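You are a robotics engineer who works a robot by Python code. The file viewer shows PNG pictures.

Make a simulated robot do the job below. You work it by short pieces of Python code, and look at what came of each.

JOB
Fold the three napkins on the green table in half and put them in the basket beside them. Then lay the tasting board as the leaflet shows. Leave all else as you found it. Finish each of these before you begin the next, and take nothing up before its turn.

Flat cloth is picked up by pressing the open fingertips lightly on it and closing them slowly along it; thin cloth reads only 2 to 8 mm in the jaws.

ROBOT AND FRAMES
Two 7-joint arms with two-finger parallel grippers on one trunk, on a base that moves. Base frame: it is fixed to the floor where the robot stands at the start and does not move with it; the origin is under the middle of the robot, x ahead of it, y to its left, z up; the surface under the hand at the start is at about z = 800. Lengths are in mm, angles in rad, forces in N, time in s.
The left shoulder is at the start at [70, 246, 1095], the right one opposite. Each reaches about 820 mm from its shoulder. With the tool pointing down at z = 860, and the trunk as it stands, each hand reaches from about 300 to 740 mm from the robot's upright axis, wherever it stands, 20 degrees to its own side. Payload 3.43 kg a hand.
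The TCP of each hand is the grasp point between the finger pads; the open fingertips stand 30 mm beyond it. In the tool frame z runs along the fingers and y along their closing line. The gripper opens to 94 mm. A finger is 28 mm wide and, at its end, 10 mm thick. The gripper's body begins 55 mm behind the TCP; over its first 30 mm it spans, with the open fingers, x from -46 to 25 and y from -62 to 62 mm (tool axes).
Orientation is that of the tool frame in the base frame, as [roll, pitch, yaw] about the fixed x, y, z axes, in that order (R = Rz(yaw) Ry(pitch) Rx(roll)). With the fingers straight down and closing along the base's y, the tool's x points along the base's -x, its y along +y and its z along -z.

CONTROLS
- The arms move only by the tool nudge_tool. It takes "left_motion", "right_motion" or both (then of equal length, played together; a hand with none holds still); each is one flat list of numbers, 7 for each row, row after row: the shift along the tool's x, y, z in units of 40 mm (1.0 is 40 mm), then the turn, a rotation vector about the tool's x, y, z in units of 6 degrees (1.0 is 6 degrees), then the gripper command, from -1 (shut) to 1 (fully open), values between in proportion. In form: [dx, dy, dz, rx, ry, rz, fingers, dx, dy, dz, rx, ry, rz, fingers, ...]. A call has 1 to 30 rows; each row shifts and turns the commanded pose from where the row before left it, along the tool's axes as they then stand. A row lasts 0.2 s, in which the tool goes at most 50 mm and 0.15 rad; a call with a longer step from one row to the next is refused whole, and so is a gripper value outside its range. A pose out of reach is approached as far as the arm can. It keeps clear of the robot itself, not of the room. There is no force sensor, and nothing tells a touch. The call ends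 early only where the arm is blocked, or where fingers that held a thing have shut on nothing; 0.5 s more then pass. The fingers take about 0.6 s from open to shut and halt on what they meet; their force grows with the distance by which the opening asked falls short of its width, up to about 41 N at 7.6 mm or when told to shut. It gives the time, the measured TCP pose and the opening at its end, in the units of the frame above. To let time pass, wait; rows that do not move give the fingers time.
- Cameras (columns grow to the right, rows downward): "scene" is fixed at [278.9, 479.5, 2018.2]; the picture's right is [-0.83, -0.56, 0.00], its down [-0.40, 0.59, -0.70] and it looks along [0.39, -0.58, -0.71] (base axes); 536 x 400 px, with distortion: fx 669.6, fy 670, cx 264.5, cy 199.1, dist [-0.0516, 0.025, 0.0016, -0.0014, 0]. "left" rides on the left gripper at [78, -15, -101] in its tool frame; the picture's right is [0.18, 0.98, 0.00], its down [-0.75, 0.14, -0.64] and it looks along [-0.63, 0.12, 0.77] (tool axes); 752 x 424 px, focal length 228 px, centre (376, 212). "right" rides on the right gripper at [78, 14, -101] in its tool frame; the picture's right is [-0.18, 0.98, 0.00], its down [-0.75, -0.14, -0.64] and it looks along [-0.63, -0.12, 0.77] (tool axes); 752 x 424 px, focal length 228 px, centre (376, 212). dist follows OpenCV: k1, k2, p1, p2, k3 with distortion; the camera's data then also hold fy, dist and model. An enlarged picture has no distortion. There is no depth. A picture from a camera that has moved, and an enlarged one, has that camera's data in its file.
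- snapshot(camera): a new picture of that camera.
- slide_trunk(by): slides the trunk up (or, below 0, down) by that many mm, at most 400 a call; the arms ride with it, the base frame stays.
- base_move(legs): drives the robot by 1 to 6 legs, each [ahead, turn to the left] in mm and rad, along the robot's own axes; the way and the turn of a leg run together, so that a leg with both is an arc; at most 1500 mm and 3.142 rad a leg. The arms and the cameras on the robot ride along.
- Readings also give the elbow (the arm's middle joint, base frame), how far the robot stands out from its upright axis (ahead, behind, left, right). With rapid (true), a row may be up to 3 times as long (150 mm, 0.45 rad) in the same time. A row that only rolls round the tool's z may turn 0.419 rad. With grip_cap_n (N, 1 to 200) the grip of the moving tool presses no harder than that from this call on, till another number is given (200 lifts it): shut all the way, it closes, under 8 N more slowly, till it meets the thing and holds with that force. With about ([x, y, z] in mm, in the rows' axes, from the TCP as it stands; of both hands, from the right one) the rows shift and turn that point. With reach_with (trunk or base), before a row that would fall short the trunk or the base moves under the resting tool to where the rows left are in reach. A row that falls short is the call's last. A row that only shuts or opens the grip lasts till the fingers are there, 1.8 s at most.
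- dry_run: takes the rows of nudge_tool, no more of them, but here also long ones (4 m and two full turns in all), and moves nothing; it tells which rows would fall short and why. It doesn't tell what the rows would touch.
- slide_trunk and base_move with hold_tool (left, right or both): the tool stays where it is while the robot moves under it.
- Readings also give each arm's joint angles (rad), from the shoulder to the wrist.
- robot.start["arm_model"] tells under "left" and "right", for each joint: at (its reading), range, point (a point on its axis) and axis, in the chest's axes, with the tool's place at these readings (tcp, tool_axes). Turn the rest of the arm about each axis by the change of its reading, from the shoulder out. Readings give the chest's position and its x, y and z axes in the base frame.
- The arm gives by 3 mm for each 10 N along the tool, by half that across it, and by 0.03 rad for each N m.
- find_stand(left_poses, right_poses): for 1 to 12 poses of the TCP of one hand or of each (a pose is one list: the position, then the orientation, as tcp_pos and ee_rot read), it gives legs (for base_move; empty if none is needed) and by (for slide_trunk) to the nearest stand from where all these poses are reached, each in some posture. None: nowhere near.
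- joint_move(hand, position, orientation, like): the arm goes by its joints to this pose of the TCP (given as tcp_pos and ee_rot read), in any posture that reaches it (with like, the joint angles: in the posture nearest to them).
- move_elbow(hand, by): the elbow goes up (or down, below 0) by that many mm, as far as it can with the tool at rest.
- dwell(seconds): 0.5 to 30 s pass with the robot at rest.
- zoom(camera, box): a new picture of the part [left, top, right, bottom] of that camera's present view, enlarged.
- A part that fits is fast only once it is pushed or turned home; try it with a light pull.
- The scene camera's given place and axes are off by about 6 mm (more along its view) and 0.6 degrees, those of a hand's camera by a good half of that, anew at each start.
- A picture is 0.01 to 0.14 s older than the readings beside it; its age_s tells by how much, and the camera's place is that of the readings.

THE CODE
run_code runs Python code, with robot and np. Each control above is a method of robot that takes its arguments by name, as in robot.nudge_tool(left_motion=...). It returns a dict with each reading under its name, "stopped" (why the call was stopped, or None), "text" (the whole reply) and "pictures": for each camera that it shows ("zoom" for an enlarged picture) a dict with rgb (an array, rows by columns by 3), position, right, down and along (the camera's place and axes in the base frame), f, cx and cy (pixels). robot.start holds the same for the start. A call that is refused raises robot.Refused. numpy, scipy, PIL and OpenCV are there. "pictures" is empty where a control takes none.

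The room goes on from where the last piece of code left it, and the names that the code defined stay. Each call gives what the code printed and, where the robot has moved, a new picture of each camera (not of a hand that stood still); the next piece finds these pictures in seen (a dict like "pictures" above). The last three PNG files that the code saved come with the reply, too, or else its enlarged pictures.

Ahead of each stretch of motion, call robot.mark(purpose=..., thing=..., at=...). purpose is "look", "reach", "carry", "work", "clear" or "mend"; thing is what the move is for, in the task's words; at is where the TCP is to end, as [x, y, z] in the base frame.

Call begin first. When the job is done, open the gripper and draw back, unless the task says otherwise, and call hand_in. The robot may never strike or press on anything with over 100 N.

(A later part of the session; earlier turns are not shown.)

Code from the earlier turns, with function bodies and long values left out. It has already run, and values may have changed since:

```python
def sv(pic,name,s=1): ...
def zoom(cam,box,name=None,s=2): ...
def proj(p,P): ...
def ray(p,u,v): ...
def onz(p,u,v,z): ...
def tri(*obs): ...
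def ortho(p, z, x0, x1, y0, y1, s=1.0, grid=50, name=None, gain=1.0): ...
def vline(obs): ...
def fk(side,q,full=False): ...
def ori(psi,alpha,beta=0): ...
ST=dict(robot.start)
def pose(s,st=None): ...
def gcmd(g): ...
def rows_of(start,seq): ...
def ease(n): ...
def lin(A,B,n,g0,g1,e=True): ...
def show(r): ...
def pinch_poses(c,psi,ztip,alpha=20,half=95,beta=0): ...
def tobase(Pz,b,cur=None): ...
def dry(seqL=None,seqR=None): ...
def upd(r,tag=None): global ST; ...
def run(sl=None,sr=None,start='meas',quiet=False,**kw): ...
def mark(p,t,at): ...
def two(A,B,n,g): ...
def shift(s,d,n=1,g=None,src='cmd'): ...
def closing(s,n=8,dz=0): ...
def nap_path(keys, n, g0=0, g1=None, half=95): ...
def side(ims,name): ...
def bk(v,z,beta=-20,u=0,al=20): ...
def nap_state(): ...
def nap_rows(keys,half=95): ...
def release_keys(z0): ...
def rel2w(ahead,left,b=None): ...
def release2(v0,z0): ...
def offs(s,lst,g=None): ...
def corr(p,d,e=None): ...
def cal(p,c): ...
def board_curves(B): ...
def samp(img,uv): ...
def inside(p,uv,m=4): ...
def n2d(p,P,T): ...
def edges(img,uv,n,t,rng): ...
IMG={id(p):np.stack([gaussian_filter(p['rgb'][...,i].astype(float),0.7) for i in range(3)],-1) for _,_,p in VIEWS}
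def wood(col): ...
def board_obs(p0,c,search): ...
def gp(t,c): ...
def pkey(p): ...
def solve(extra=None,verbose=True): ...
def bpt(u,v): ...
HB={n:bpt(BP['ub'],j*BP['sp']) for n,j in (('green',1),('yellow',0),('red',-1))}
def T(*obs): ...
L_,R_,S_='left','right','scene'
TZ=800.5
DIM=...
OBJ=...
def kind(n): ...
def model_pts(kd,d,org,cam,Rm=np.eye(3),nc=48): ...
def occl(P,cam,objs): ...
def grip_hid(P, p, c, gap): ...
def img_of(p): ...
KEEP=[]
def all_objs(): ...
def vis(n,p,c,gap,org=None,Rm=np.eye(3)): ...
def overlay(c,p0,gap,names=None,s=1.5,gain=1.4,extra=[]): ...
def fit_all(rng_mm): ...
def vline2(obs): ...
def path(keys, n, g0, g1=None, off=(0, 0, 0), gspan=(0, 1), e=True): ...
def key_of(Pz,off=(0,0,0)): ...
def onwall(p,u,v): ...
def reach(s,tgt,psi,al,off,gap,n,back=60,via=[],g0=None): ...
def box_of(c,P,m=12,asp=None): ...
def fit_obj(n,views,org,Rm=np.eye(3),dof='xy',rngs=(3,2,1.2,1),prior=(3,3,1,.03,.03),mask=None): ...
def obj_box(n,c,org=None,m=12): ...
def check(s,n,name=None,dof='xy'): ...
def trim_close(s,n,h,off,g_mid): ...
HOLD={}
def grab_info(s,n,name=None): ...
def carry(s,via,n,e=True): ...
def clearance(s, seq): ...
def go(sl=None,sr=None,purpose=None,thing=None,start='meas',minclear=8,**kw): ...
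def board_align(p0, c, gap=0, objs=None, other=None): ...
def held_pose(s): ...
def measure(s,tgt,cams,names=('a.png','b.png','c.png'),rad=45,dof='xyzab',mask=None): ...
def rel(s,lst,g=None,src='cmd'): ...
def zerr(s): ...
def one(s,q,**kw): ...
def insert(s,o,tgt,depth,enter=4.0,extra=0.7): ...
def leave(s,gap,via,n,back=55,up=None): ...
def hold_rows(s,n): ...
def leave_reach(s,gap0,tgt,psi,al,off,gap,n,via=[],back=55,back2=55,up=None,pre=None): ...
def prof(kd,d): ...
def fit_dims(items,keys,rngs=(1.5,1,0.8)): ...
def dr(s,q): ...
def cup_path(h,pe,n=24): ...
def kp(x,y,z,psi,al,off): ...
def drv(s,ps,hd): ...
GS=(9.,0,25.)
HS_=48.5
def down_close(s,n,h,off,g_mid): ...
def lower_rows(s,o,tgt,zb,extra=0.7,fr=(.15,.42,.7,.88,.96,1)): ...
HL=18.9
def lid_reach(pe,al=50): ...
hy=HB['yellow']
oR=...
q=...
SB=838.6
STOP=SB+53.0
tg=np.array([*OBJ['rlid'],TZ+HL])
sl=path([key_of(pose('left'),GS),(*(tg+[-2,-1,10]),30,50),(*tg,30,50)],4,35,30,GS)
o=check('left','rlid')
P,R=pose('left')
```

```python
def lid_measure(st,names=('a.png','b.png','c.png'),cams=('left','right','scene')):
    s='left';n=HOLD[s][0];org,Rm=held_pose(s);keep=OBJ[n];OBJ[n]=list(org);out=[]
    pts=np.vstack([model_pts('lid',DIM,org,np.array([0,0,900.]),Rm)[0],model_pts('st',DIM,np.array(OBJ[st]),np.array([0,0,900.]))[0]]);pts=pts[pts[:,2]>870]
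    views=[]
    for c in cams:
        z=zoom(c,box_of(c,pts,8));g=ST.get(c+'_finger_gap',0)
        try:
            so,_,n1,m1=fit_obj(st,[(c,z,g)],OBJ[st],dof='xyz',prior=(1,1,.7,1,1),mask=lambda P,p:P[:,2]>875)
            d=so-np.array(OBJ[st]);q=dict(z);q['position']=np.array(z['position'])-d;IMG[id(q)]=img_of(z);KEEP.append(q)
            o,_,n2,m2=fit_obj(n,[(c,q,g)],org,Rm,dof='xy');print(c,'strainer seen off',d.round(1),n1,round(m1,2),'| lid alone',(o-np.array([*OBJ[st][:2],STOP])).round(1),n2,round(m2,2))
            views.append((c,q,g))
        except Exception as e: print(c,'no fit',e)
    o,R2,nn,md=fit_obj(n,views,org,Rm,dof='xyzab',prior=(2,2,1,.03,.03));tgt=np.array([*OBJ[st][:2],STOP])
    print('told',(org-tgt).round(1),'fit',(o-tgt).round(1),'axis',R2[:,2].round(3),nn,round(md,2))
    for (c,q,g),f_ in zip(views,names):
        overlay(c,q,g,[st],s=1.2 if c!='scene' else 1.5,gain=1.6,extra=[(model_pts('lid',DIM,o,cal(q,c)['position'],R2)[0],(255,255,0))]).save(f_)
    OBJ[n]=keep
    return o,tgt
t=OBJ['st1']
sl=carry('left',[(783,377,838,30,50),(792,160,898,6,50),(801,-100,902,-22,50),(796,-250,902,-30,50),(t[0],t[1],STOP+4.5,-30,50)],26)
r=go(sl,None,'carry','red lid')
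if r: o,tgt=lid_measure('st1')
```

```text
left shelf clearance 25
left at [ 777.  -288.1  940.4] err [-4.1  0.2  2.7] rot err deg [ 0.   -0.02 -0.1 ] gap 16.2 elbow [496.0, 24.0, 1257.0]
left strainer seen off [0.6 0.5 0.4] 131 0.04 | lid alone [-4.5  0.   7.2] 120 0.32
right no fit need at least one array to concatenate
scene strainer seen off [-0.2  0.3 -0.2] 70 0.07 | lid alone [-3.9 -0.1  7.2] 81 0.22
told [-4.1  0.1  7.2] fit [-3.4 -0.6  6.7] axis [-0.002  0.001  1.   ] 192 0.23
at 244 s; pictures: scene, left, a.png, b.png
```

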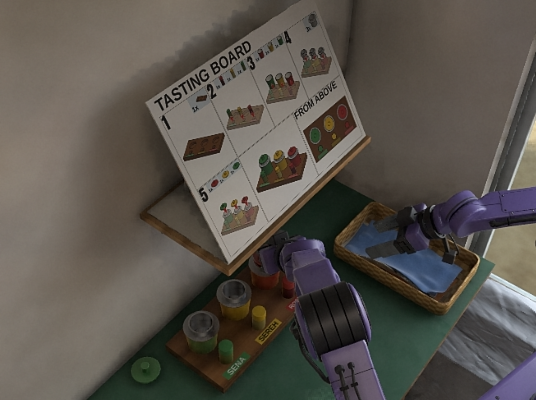

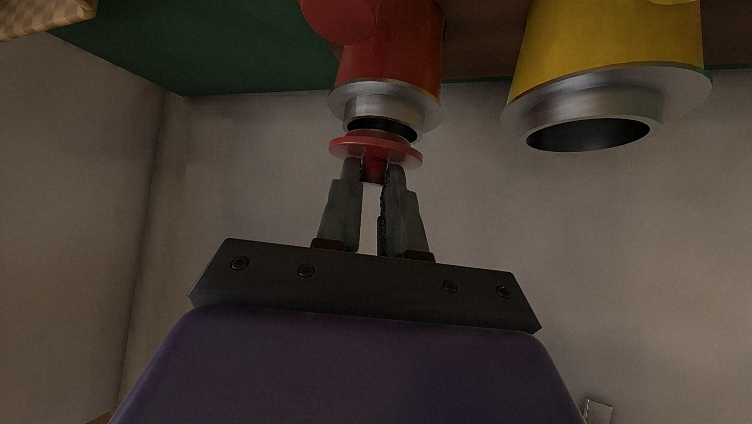

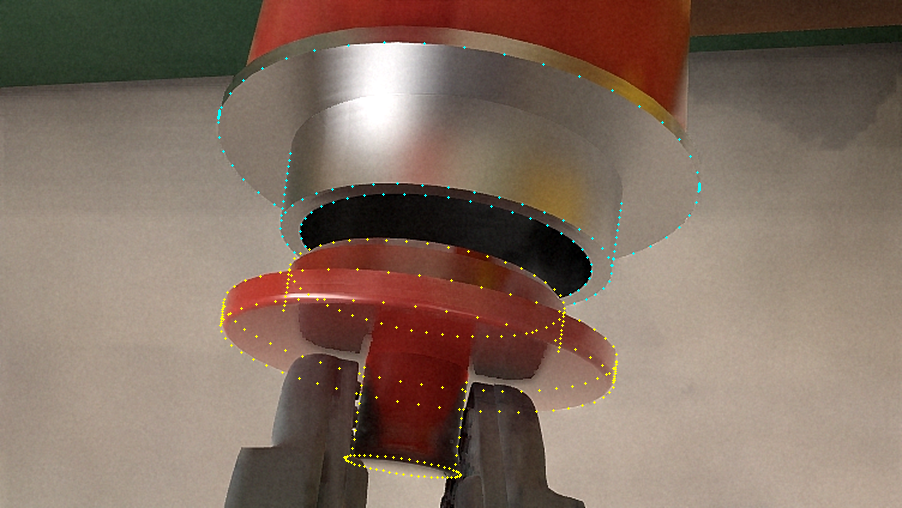

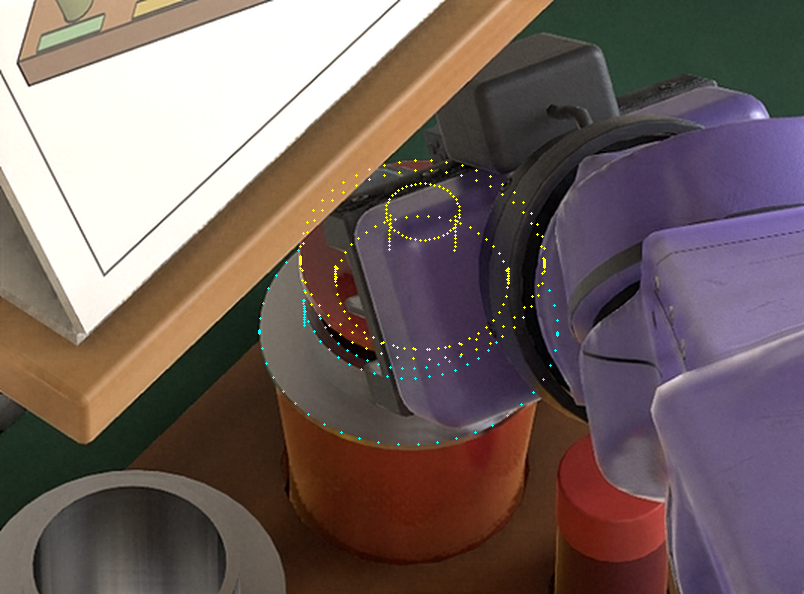

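```python
def seat_lid(o,tgt):
    s='left';bias=o-held_pose(s)[0];d=tgt-o
    one(s,rel(s,[(d[0]*.7,d[1]*.7,(d[2]+1.5)*.5),(d[0],d[1],d[2]+1.5)],src='meas'))
    o2=held_pose(s)[0]+bias;d=tgt-o2;print('off',(-d).round(1))
    dx,dy=d[:2] if np.hypot(*d[:2])>0.6 else (0,0);dz=d[2]-7.6-0.6
    one(s,rel(s,[(dx,dy,dz*u) for u in (.1,.4,.75,1)],src='meas'))
    o3=held_pose(s)[0]+bias;print('final',(o3-tgt).round(1));return o3-tgt
o=0.65*o+0.35*held_pose('left')[0]
mark('carry','red lid',pose('left')[0]+tgt-o-[0,0,7.6])
e=seat_lid(o,tgt)
zoom('left',[290,100,460,200],'a.png',1.3)
```

```text
left at [ 780.5 -287.9  935.4] err [-0.2 -0.2  0.4] rot err deg [0. 0. 0.] gap 16.2 elbow [499.0, 23.0, 1253.0]
off [-0.2 -0.2  1.9]
left at [ 780.5 -288.   926.1] err [ 0.  -0.1  0.8] rot err deg [0. 0. 0.] gap 16.2 elbow [501.0, 21.0, 1248.0]
final [-0.2 -0.3 -7.4]
at 246 s; pictures: scene, left, a.png
```

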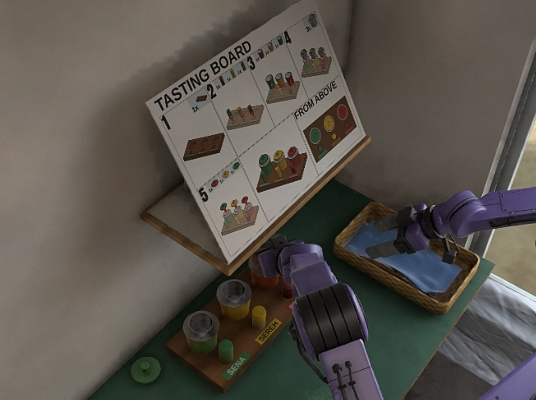

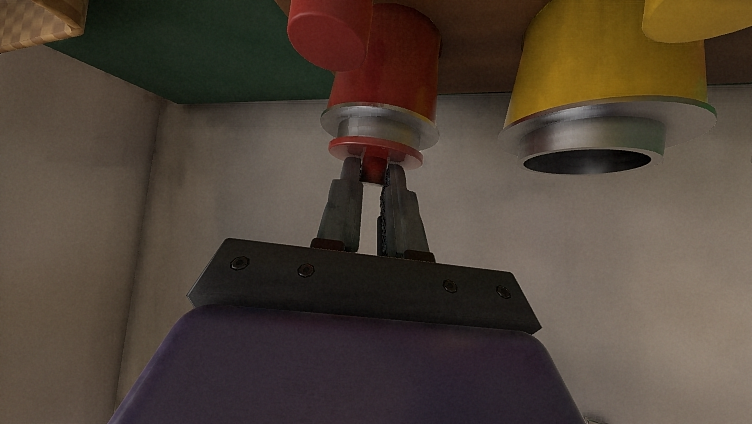

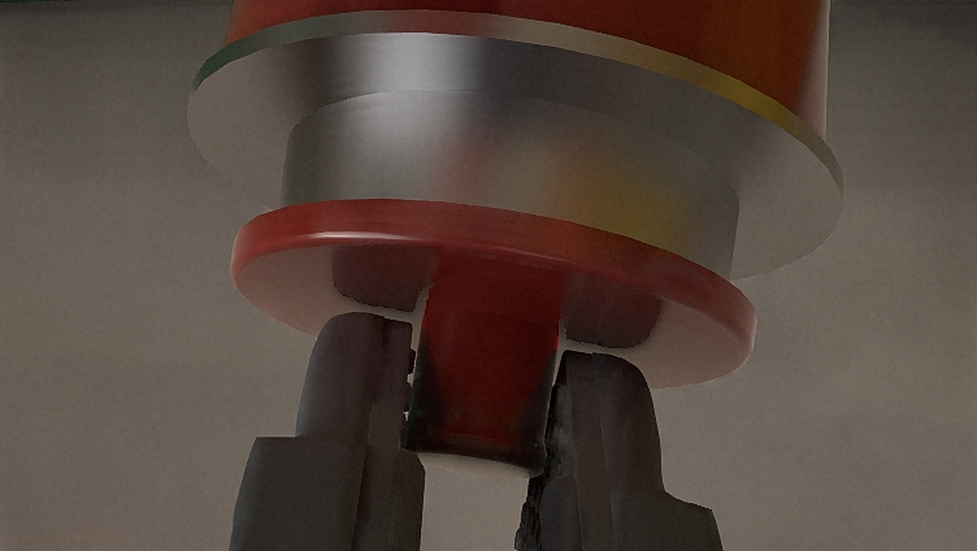

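```python
LB=STOP-7.6
OBJ['rlid']=[*OBJ['st1'][:2],LB]
sl=leave_reach('left',32,[OBJ['ylid'][0]-2,OBJ['ylid'][1],TZ+HL+11],15,50,GS,32,22,via=[(768,-100,924,-18,50),(760,110,905,4,50)],up=(-22,13,22),pre=(-12,-25,28))
mark('clear','red lid',sl[3][0]);r=go(sl,None,'reach','yellow lid')
if r:
    o=check('left','ylid','a.png');P,R=pose('left');print(' axis from grasp point',(o+[0,0,HL]-P-R@GS).round(1))
    zoom('scene',[225,240,305,305],'b.png',1.4)
```

```text
left shelf clearance 35
left at [766.2 244.3 850.1] err [ 2.1 -0.7 -3.3] rot err deg [ 0.01 -0.08 -0.2 ] gap 32.2 elbow [472.0, 330.0, 1237.0]
ylid at [778.3 248.8 800.5] moved [-0.6  0.3  0. ] n 173 med 0.19
 axis from grasp point [-0.8  1.1 -7.8]
at 252 s; pictures: scene, left, a.png, b.png
```

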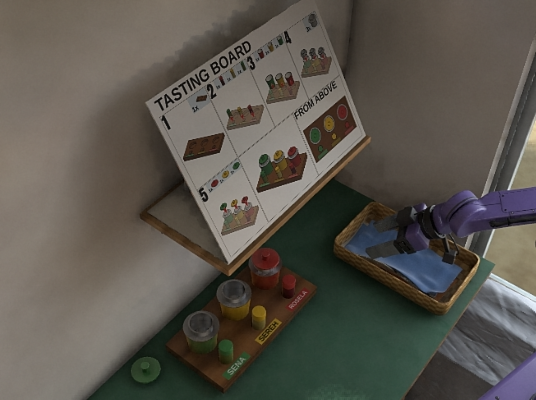

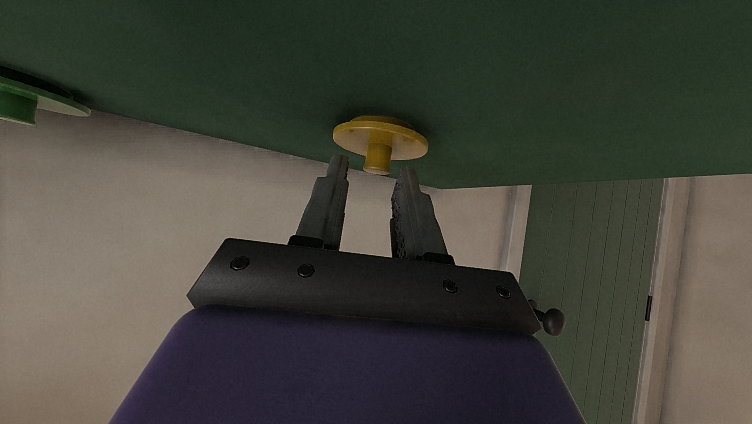

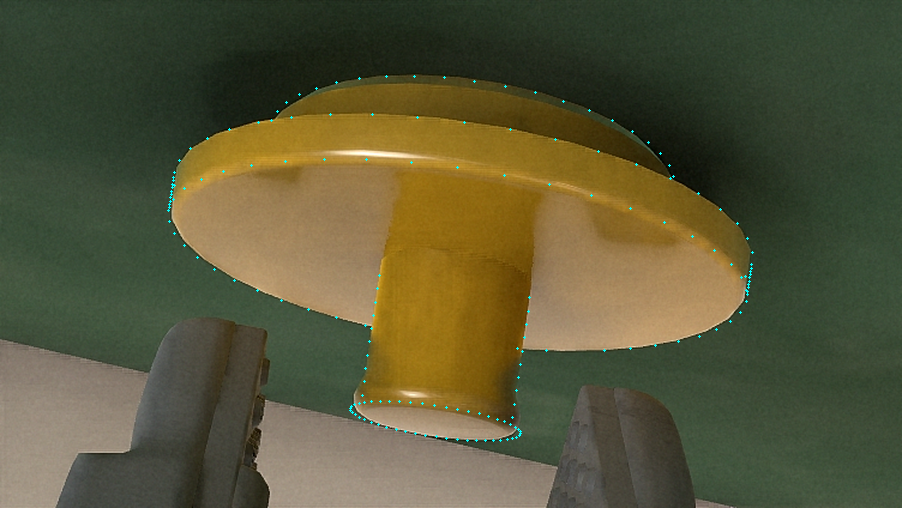

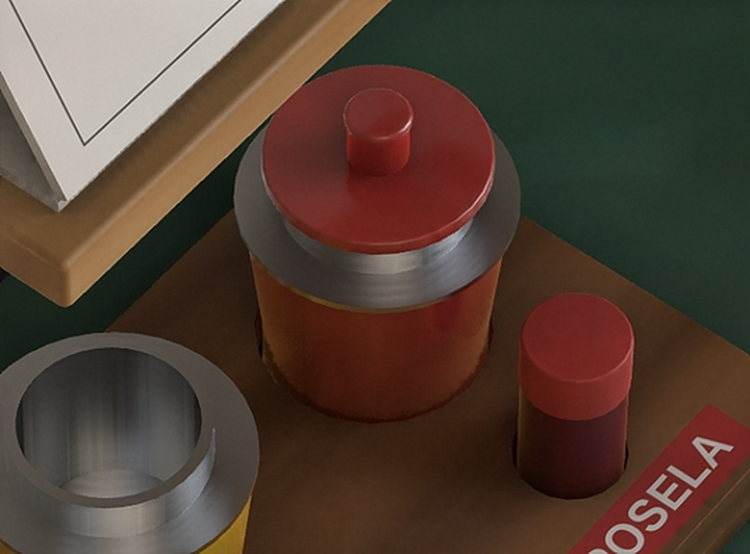

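```python
r=one('left',down_close('left','ylid',HL,GS,25),grip_cap_n=20)
grab_info('left','ylid')
t=OBJ['st2']
if 13<ST['left_finger_gap']<19:
    sl=carry('left',[(779,244,838,15,50),(792,80,899,-3,50),(803,-90,903,-18,50),(802,-165,902,-22,50),(t[0],t[1],STOP+6,-22,50)],19)
    r=go(sl,None,'carry','yellow lid')
    if r: o,tgt=lid_measure('st2')
```

```text
left at [766.3 245.3 842.4] err [ 0.9 -0.1  0.1] rot err deg [-0.12 -0.27 -0.06] gap 16.2 elbow [472.0, 338.0, 1227.0]
ylid at [779.5 248.4 800.5] tilt [ 0.4 -0.1  0. ] in tool [23.6 -0.2 37.2] 126 0.14
left shelf clearance 29
left at [ 789.3 -184.1  941.7] err [-0.2  1.1  2.1] rot err deg [-0.11  0.58  0.05] gap 16.2 elbow [496.0, 75.0, 1287.0]
left strainer seen off [0.7 0.4 0.3] 135 0.04 | lid alone [-0.5  0.5  8. ] 120 0.18
right strainer seen off [-0.7  0.3  0.7] 148 0.11 | lid alone [-0.6  0.4  8. ] 147 0.16
scene strainer seen off [-0.2  0.3 -0.1] 61 0.05 | lid alone [0.1 0.3 8. ] 88 0.26
told [-0.6  1.   8. ] fit [-0.2  0.6  7.9] axis [ 0.005 -0.011  1.   ] 353 0.23
at 259 s; pictures: scene, left, a.png, b.png, c.png
```

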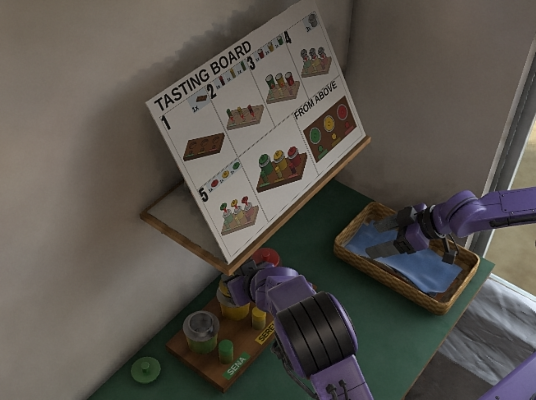

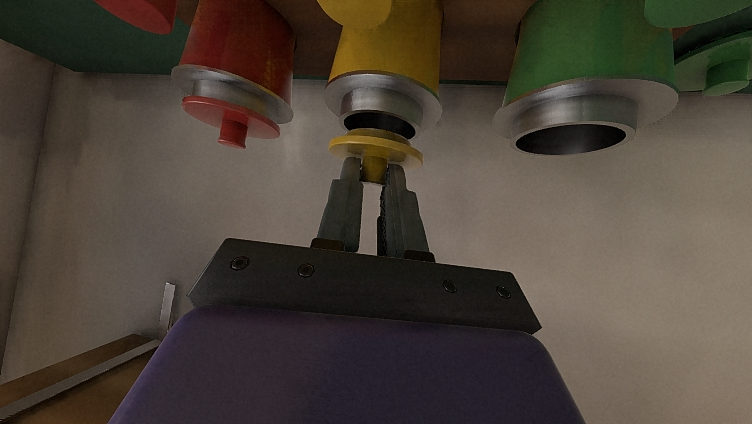

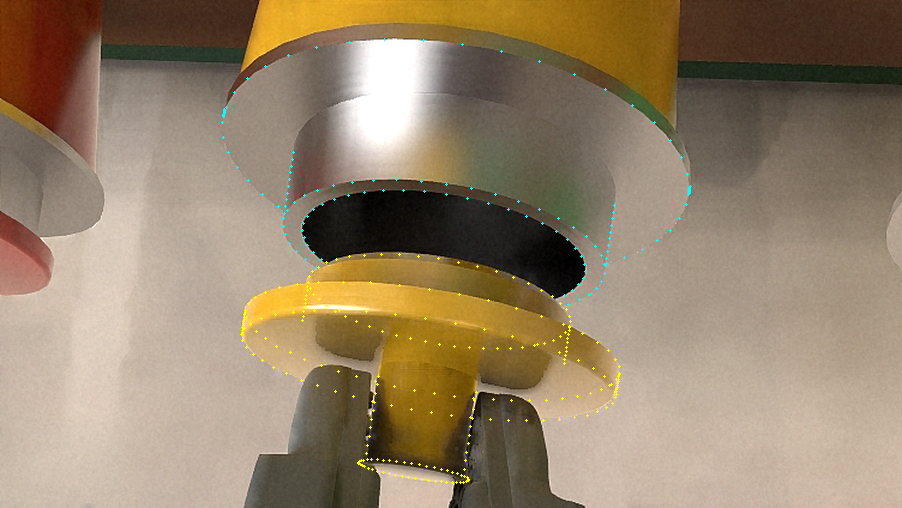

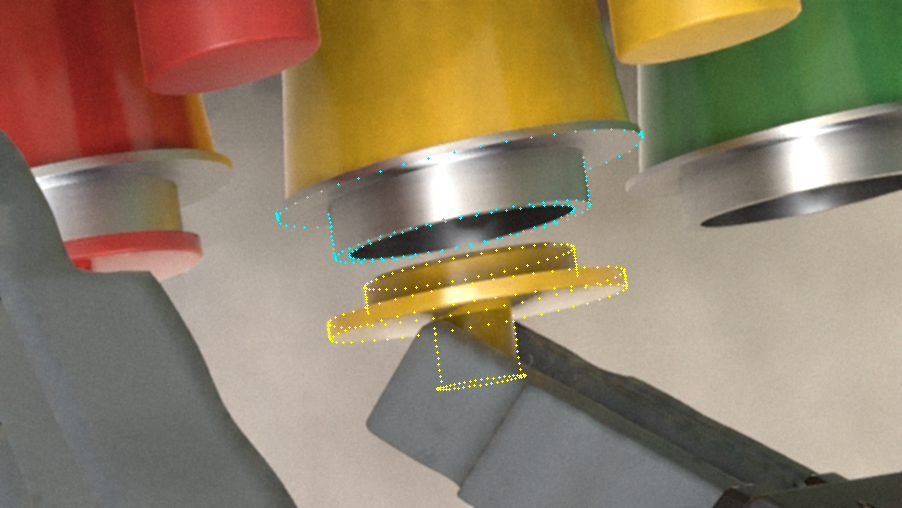

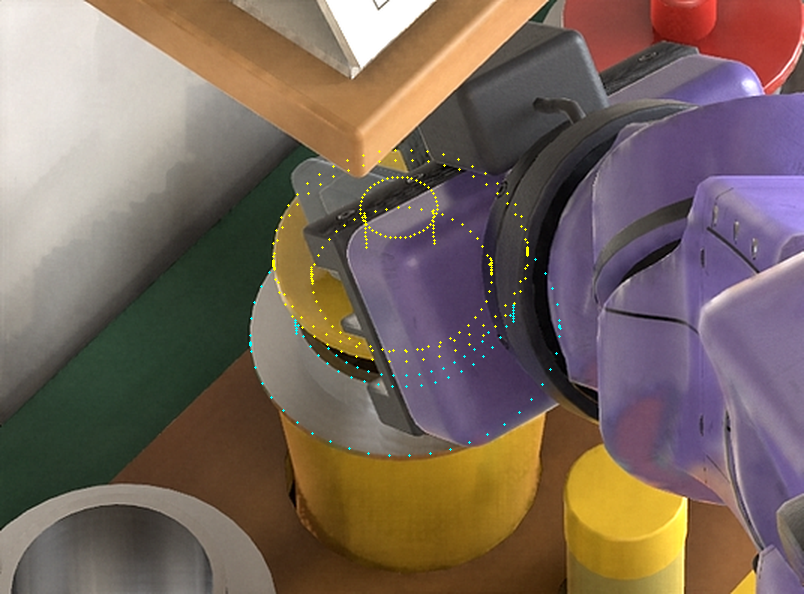

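```python
mark('carry','yellow lid',pose('left')[0]+tgt-o-[0,0,7.6])
e=seat_lid(o,tgt)
zoom('left',[290,100,460,200],'b.png',1.2)
if e[2]<-6.7:
    OBJ['ylid']=[*OBJ['st2'][:2],LB]
    sl=leave_reach('left',32,[OBJ['glid'][0]-2,OBJ['glid'][1],TZ+HL+11],-15,50,GS,32,13,via=[(790,-85,925,-19,50),(818,15,908,-16,50)],up=(-20,9,22),pre=(-15,4,28))
    mark('clear','yellow lid',sl[3][0]);r=go(sl,None,'reach','green lid')
    if r:
        o=check('left','glid','a.png');P,R=pose('left');print(' axis from grasp point',(o+[0,0,HL]-P-R@GS).round(1))
```

```text
left at [ 789.9 -184.8  935.1] err [ 0.4 -0.1 -0.2] rot err deg [ 0.07 -0.03 -0.03] gap 16.2 elbow [500.0, 75.0, 1283.0]
off [ 0.4 -0.1  1.3]
left at [ 790.  -185.2  926.5] err [ 0.1 -0.4  0.9] rot err deg [-0.13 -0.13  0.03] gap 16.2 elbow [506.0, 76.0, 1276.0]
final [ 0.6 -0.5 -7.2]
left shelf clearance 36
left at [855.2  31.3 851.9] err [ 0.5 -0.6 -1.5] rot err deg [ 0.29 -0.16  0.1 ] gap 32.2 elbow [545.0, 238.0, 1208.0]
glid at [868.8  28.5 800.5] moved [-0.8  0.1  0. ] n 175 med 0.14
 axis from grasp point [ 0.6  0.5 -9.6]
at 265 s; pictures: scene, left, b.png, a.png
```

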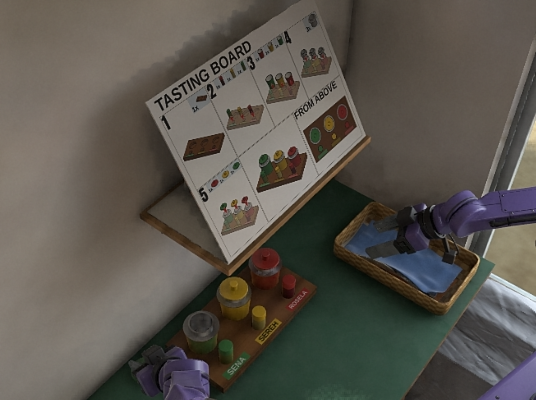

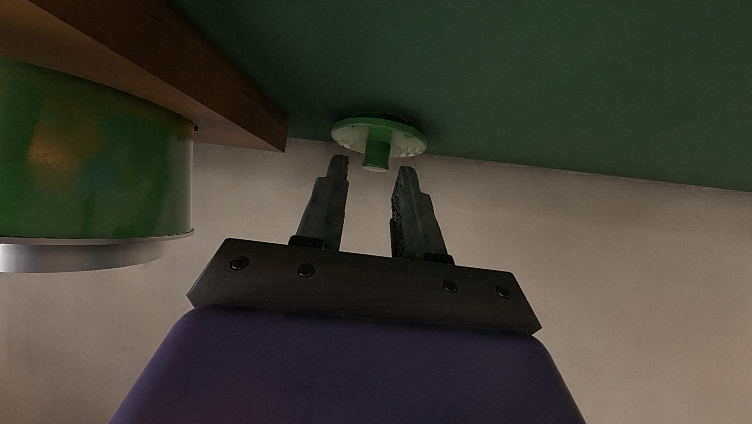

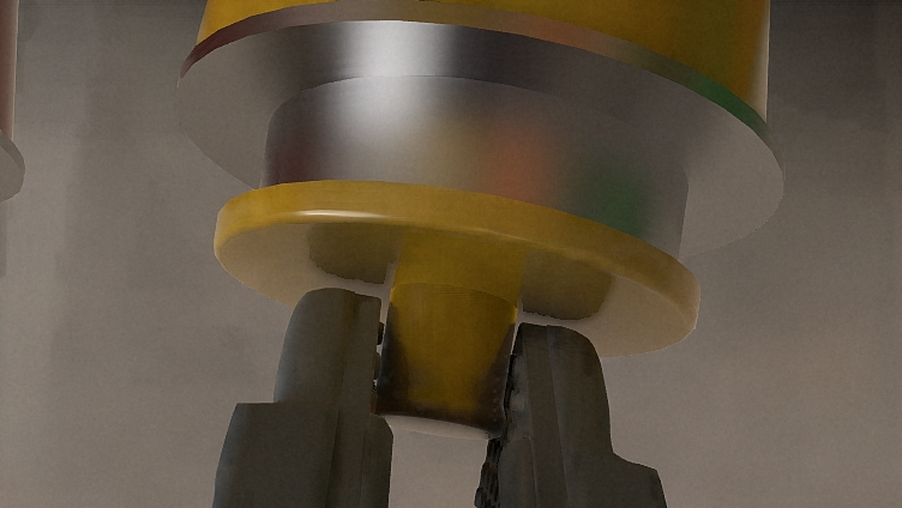

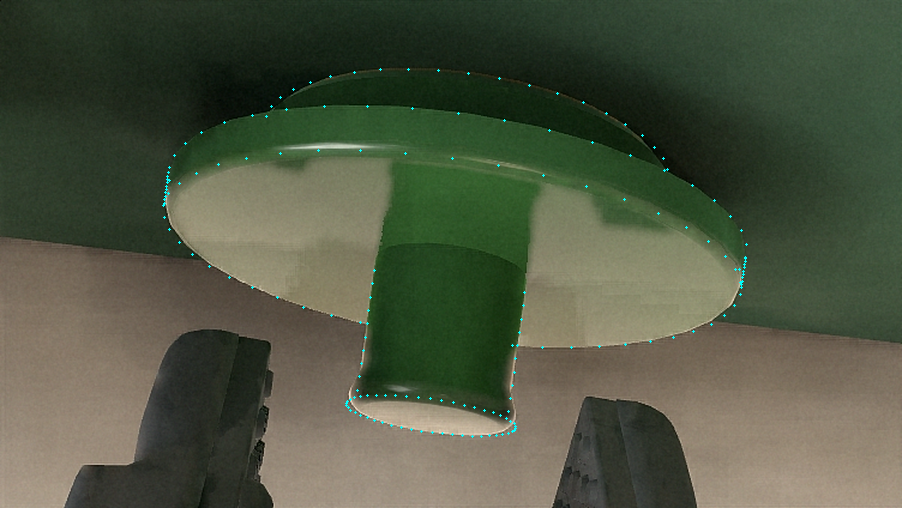

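```python
r=one('left',down_close('left','glid',HL,GS,25),grip_cap_n=20)
grab_info('left','glid')
t=OBJ['st3']
if 13<ST['left_finger_gap']<19:
    sl=carry('left',[(863,28,858,-15,50),(840,5,898,-16,50),(816,-60,902,-18,50),(t[0],t[1],STOP+5,-18,50)],12)
    r=go(sl,None,'carry','green lid')
    if r: o,tgt=lid_measure('st3')
```

```text
left at [855.5  31.7 843. ] err [-0.3 -0.1  0.7] rot err deg [-0.11  0.03  0.04] gap 16.2 elbow [548.0, 236.0, 1203.0]
glid at [868.7  28.2 800.5] tilt [ 0.1 -0.4  0. ] in tool [23.8 -0.1 37.7] 124 0.16
left shelf clearance 36
left at [795.2 -81.7 939.3] err [-0.5  0.5  0.2] rot err deg [ 0.03 -0.09 -0.01] gap 16.2 elbow [501.0, 153.0, 1296.0]
left strainer seen off [0.6 0.7 0.2] 133 0.04 | lid alone [-1.7 -0.3  5.2] 119 0.33
right strainer seen off [-0.1  1.1  0.7] 142 0.12 | lid alone [-2.8 -3.5  5.2] 142 0.26
scene strainer seen off [ 0.1 -0.1 -0.5] 57 0.07 | lid alone [-0.9 -0.2  5.2] 89 0.28
told [-0.4  0.5  5.2] fit [-0.3 -0.5  4.6] axis [-0.004 -0.002  1.   ] 352 0.21
at 271 s; pictures: scene, left, a.png, b.png, c.png
```

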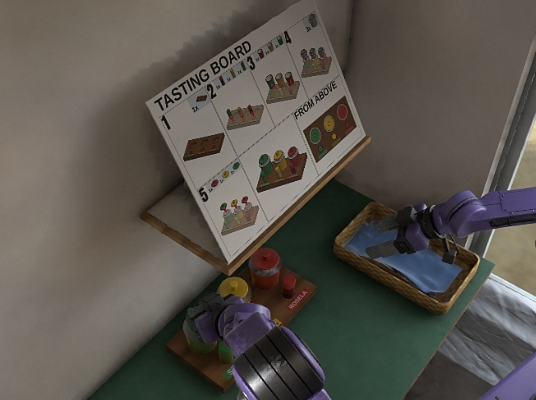

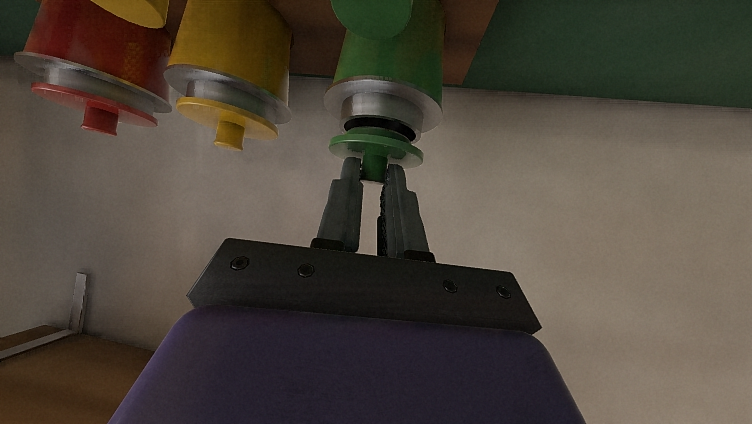

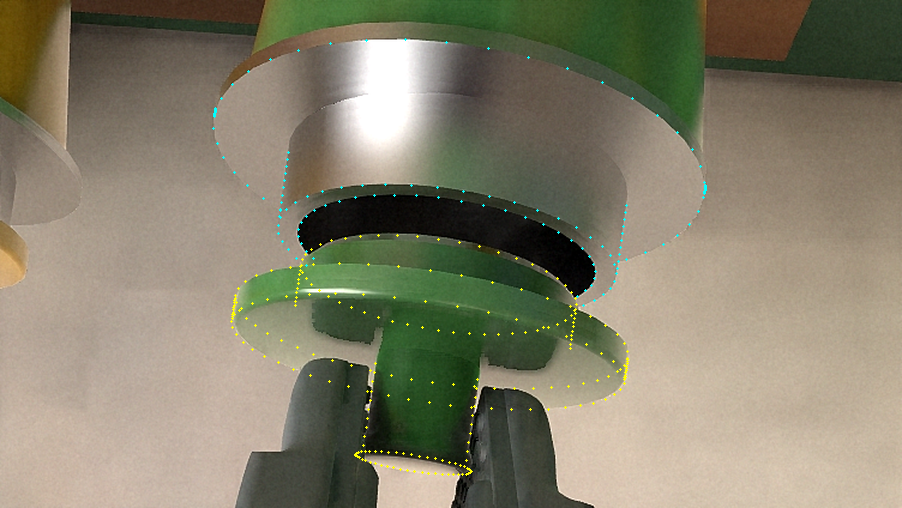

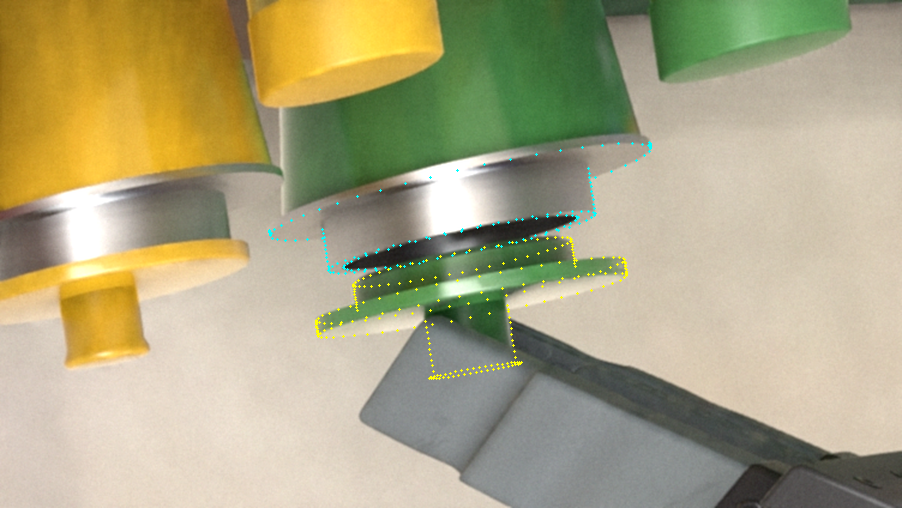

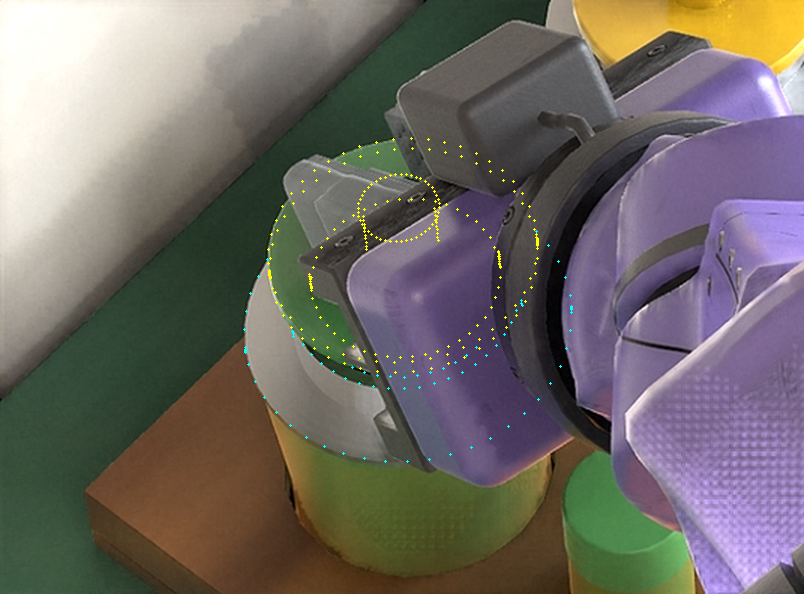

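```python
mark('carry','green lid',pose('left')[0]+tgt-o-[0,0,7.6])
e=seat_lid(o,tgt)
if e[2]<-6.7:
    OBJ['glid']=[*OBJ['st3'][:2],LB]
    P,R=pose('left');k0=key_of((P,R))
    sl=[(P,R,32)]+path([k0,(*(P+[-22,8,22]),*k0[3:5]),(690,40,965,-20,45)],9,32,94,gspan=(.3,.9))
    P,R=pose('right');sr=lin((P,R),(P+[-25,0,15],R),10,68,94)
    r=go(sl,sr,'clear','green lid')
    zs=zoom('scene',[165,235,320,395],'a.png',1.9)
    zl=zoom('left',[0,0,376,212],'b.png',1.4)
    zoom('scene',[325,190,490,320],'c.png',1.7)
```

```text
left at [796.  -81.2 936.3] err [ 0.5 -0.   0.1] rot err deg [0. 0. 0.] gap 16.2 elbow [504.0, 154.0, 1293.0]
off [ 0.5 -0.   1.6]
left at [795.8 -81.4 927.2] err [-0.2 -0.2  0.7] rot err deg [0.   0.   0.06] gap 16.2 elbow [510.0, 156.0, 1286.0]
final [ 0.3 -0.2 -7.5]
left shelf clearance 44
right shelf clearance 134
left at [690.6  40.7 963. ] err [ 0.6  0.7 -2. ] rot err deg [-0.05 -0.08 -0.22] gap 94.0 elbow [407.0, 259.0, 1340.0]
right at [ 565.3 -450.6  961.4] err [ 0.   0.5 -0.3] rot err deg [ 0.37 -0.08 -0.11] gap 92.5 elbow [133.0, -596.0, 1163.0]
at 277 s; pictures: scene, right, left, a.png, b.png, c.png
```

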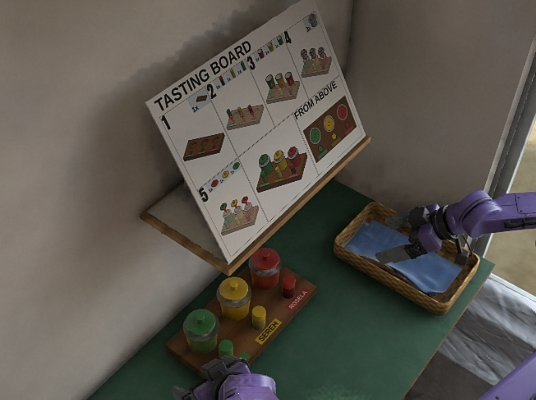

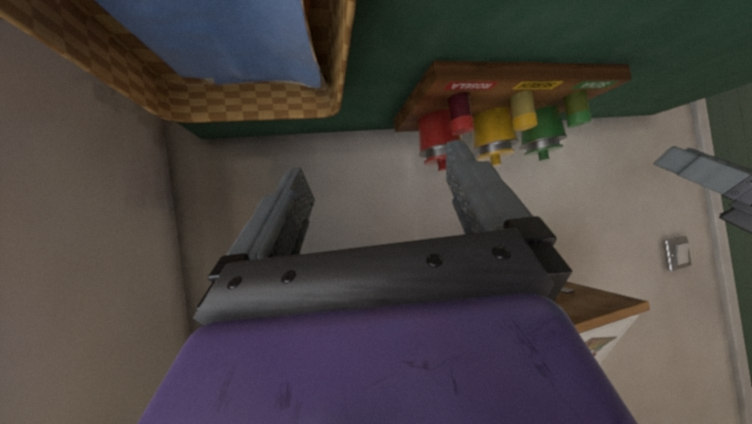

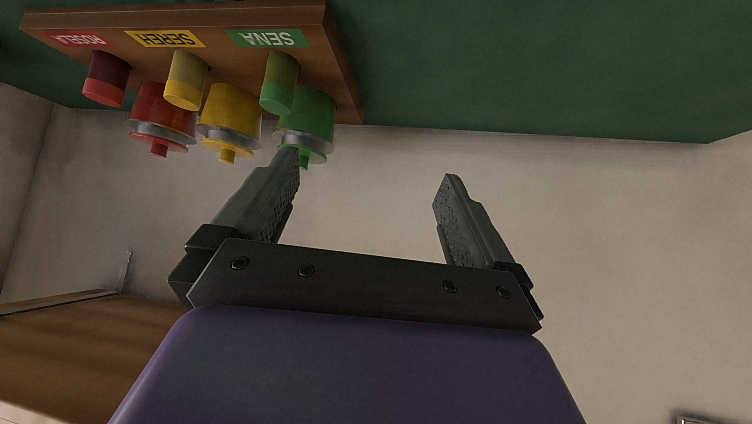

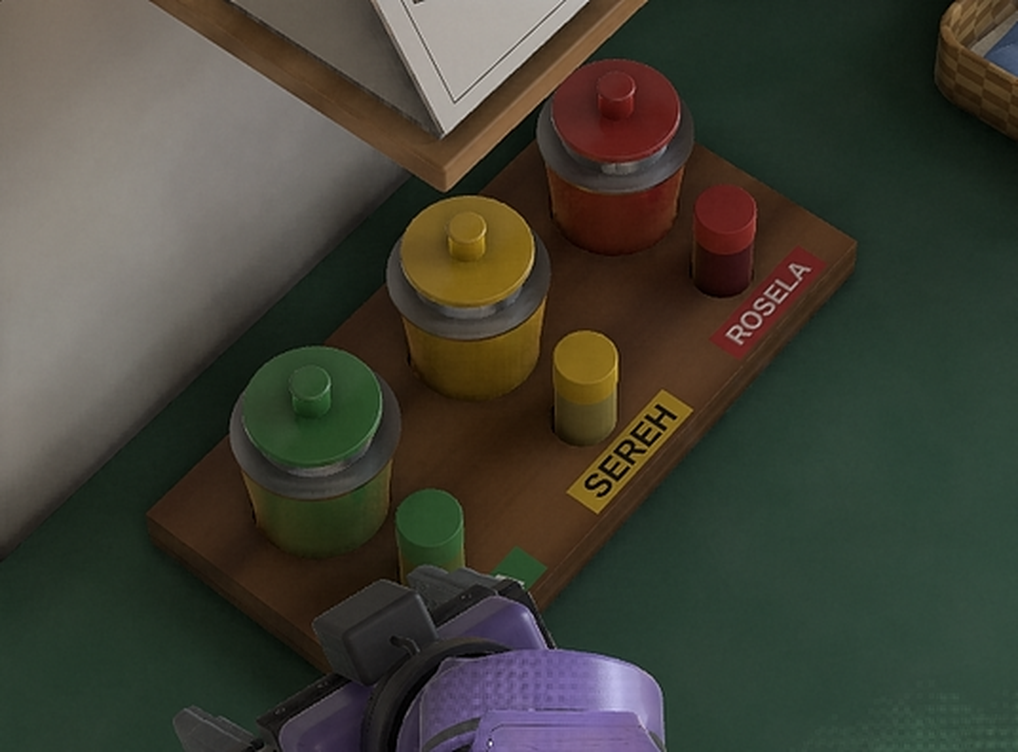

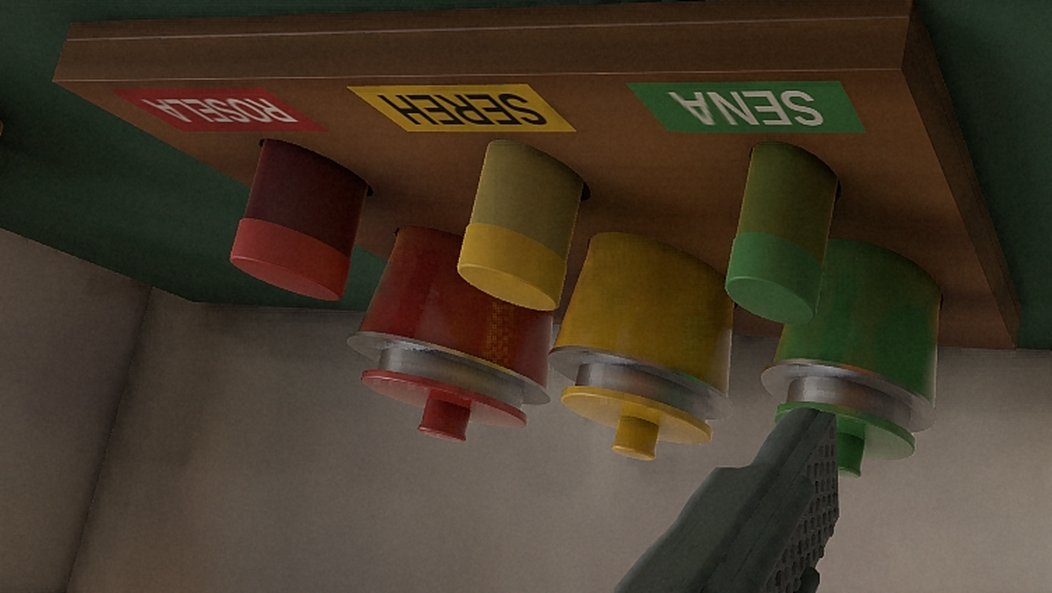

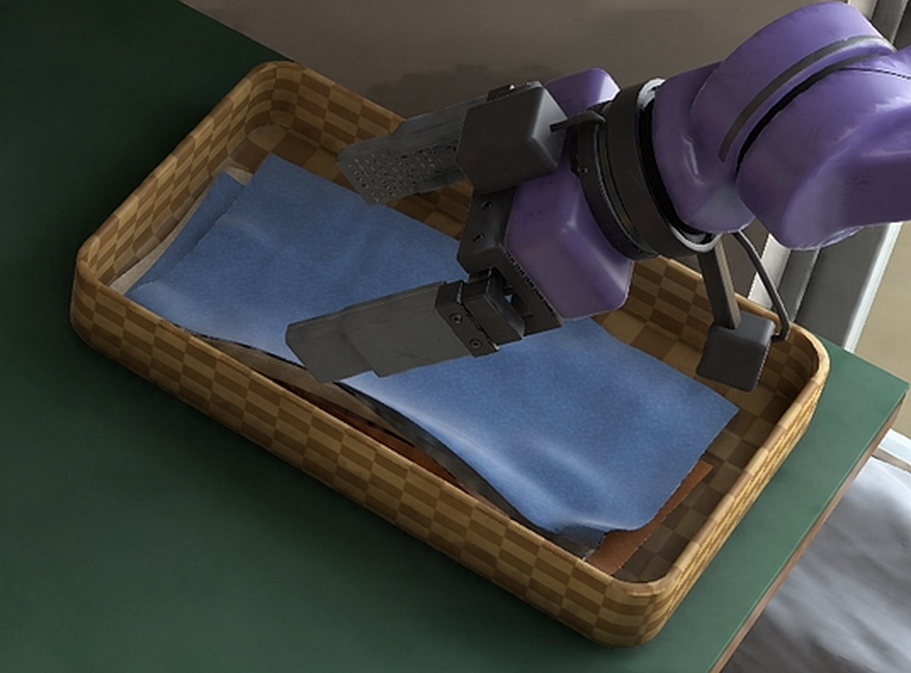

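```python
zr=zoom('right',[390,50,640,190],'a.png',1.4)
vs=[(c,board_align(p,c,94 if c!=S_ else 0)[0],94) for c,p in ((S_,zs),(L_,zl),(R_,zr))]
for n in ('rvial','yvial','gvial','rcup','ycup','gcup','st1','st2','st3','rlid','ylid','glid'):
    o0=np.array(OBJ[n],float);kd=kind(n)
    mk=(lambda P,p:P[:,2]>826) if kd in('vial','cup') else ((lambda P,p:P[:,2]>878) if kd=='st' else (lambda P,p:P[:,2]>891))
    o,Rm,nn,md=fit_obj(n,vs,o0,dof='xyzab',prior=(2,2,3,.05,.05),mask=mk,rngs=(2,1.2,1))
    print(n,(o-o0).round(1),'tilt',round(float(np.rad2deg(np.arccos(min(1,Rm[2,2])))),1),nn)
```

```text
rvial [ 0.1 -0.5  0.1] tilt 0.4 161
yvial [-1.  -0.7  0.1] tilt 0.3 172
gvial [-0.1 -0.4 -0.1] tilt 0.6 176
rcup [-0.1  0.9 -0.3] tilt 1.6 67
ycup [-0.8 -0.8 -1.3] tilt 0.7 70
gcup [-0.4 -0.9 -0.2] tilt 1.7 59
st1 [0.1 0.2 0.2] tilt 0.2 151
st2 [-0.2  0.3  0.2] tilt 0.1 154
st3 [-0.   0.   0.2] tilt 0.3 175
rlid [-0.2 -0.2  0.4] tilt 0.1 330
ylid [ 0.5 -0.5  0.3] tilt 0.2 323
glid [ 0.2 -0.2  0.2] tilt 0.5 347
at 277 s; pictures: a.png
```

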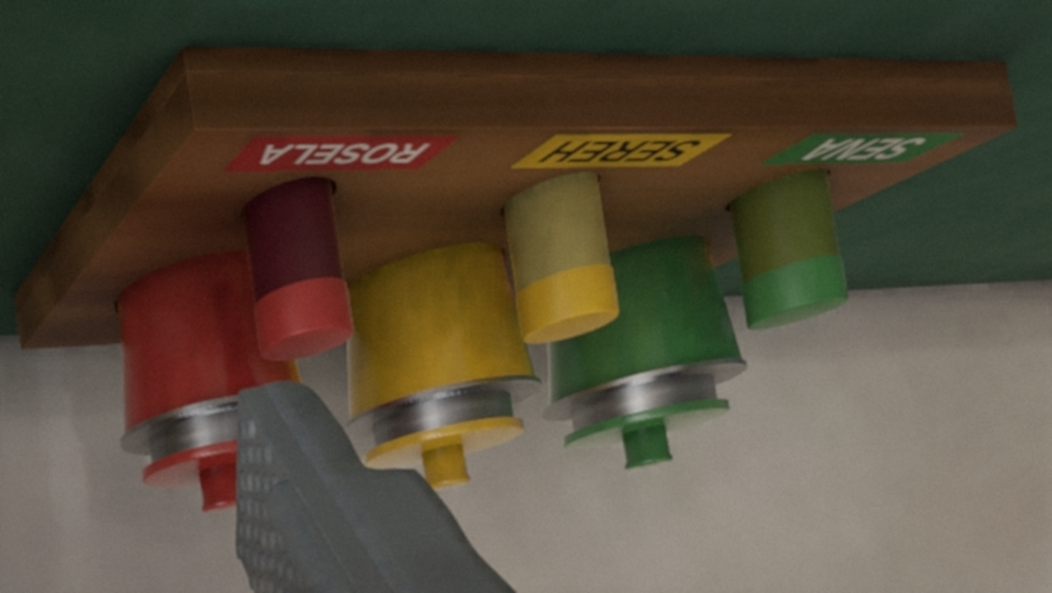

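Request:
hand_in()

```text
Handed in.
```

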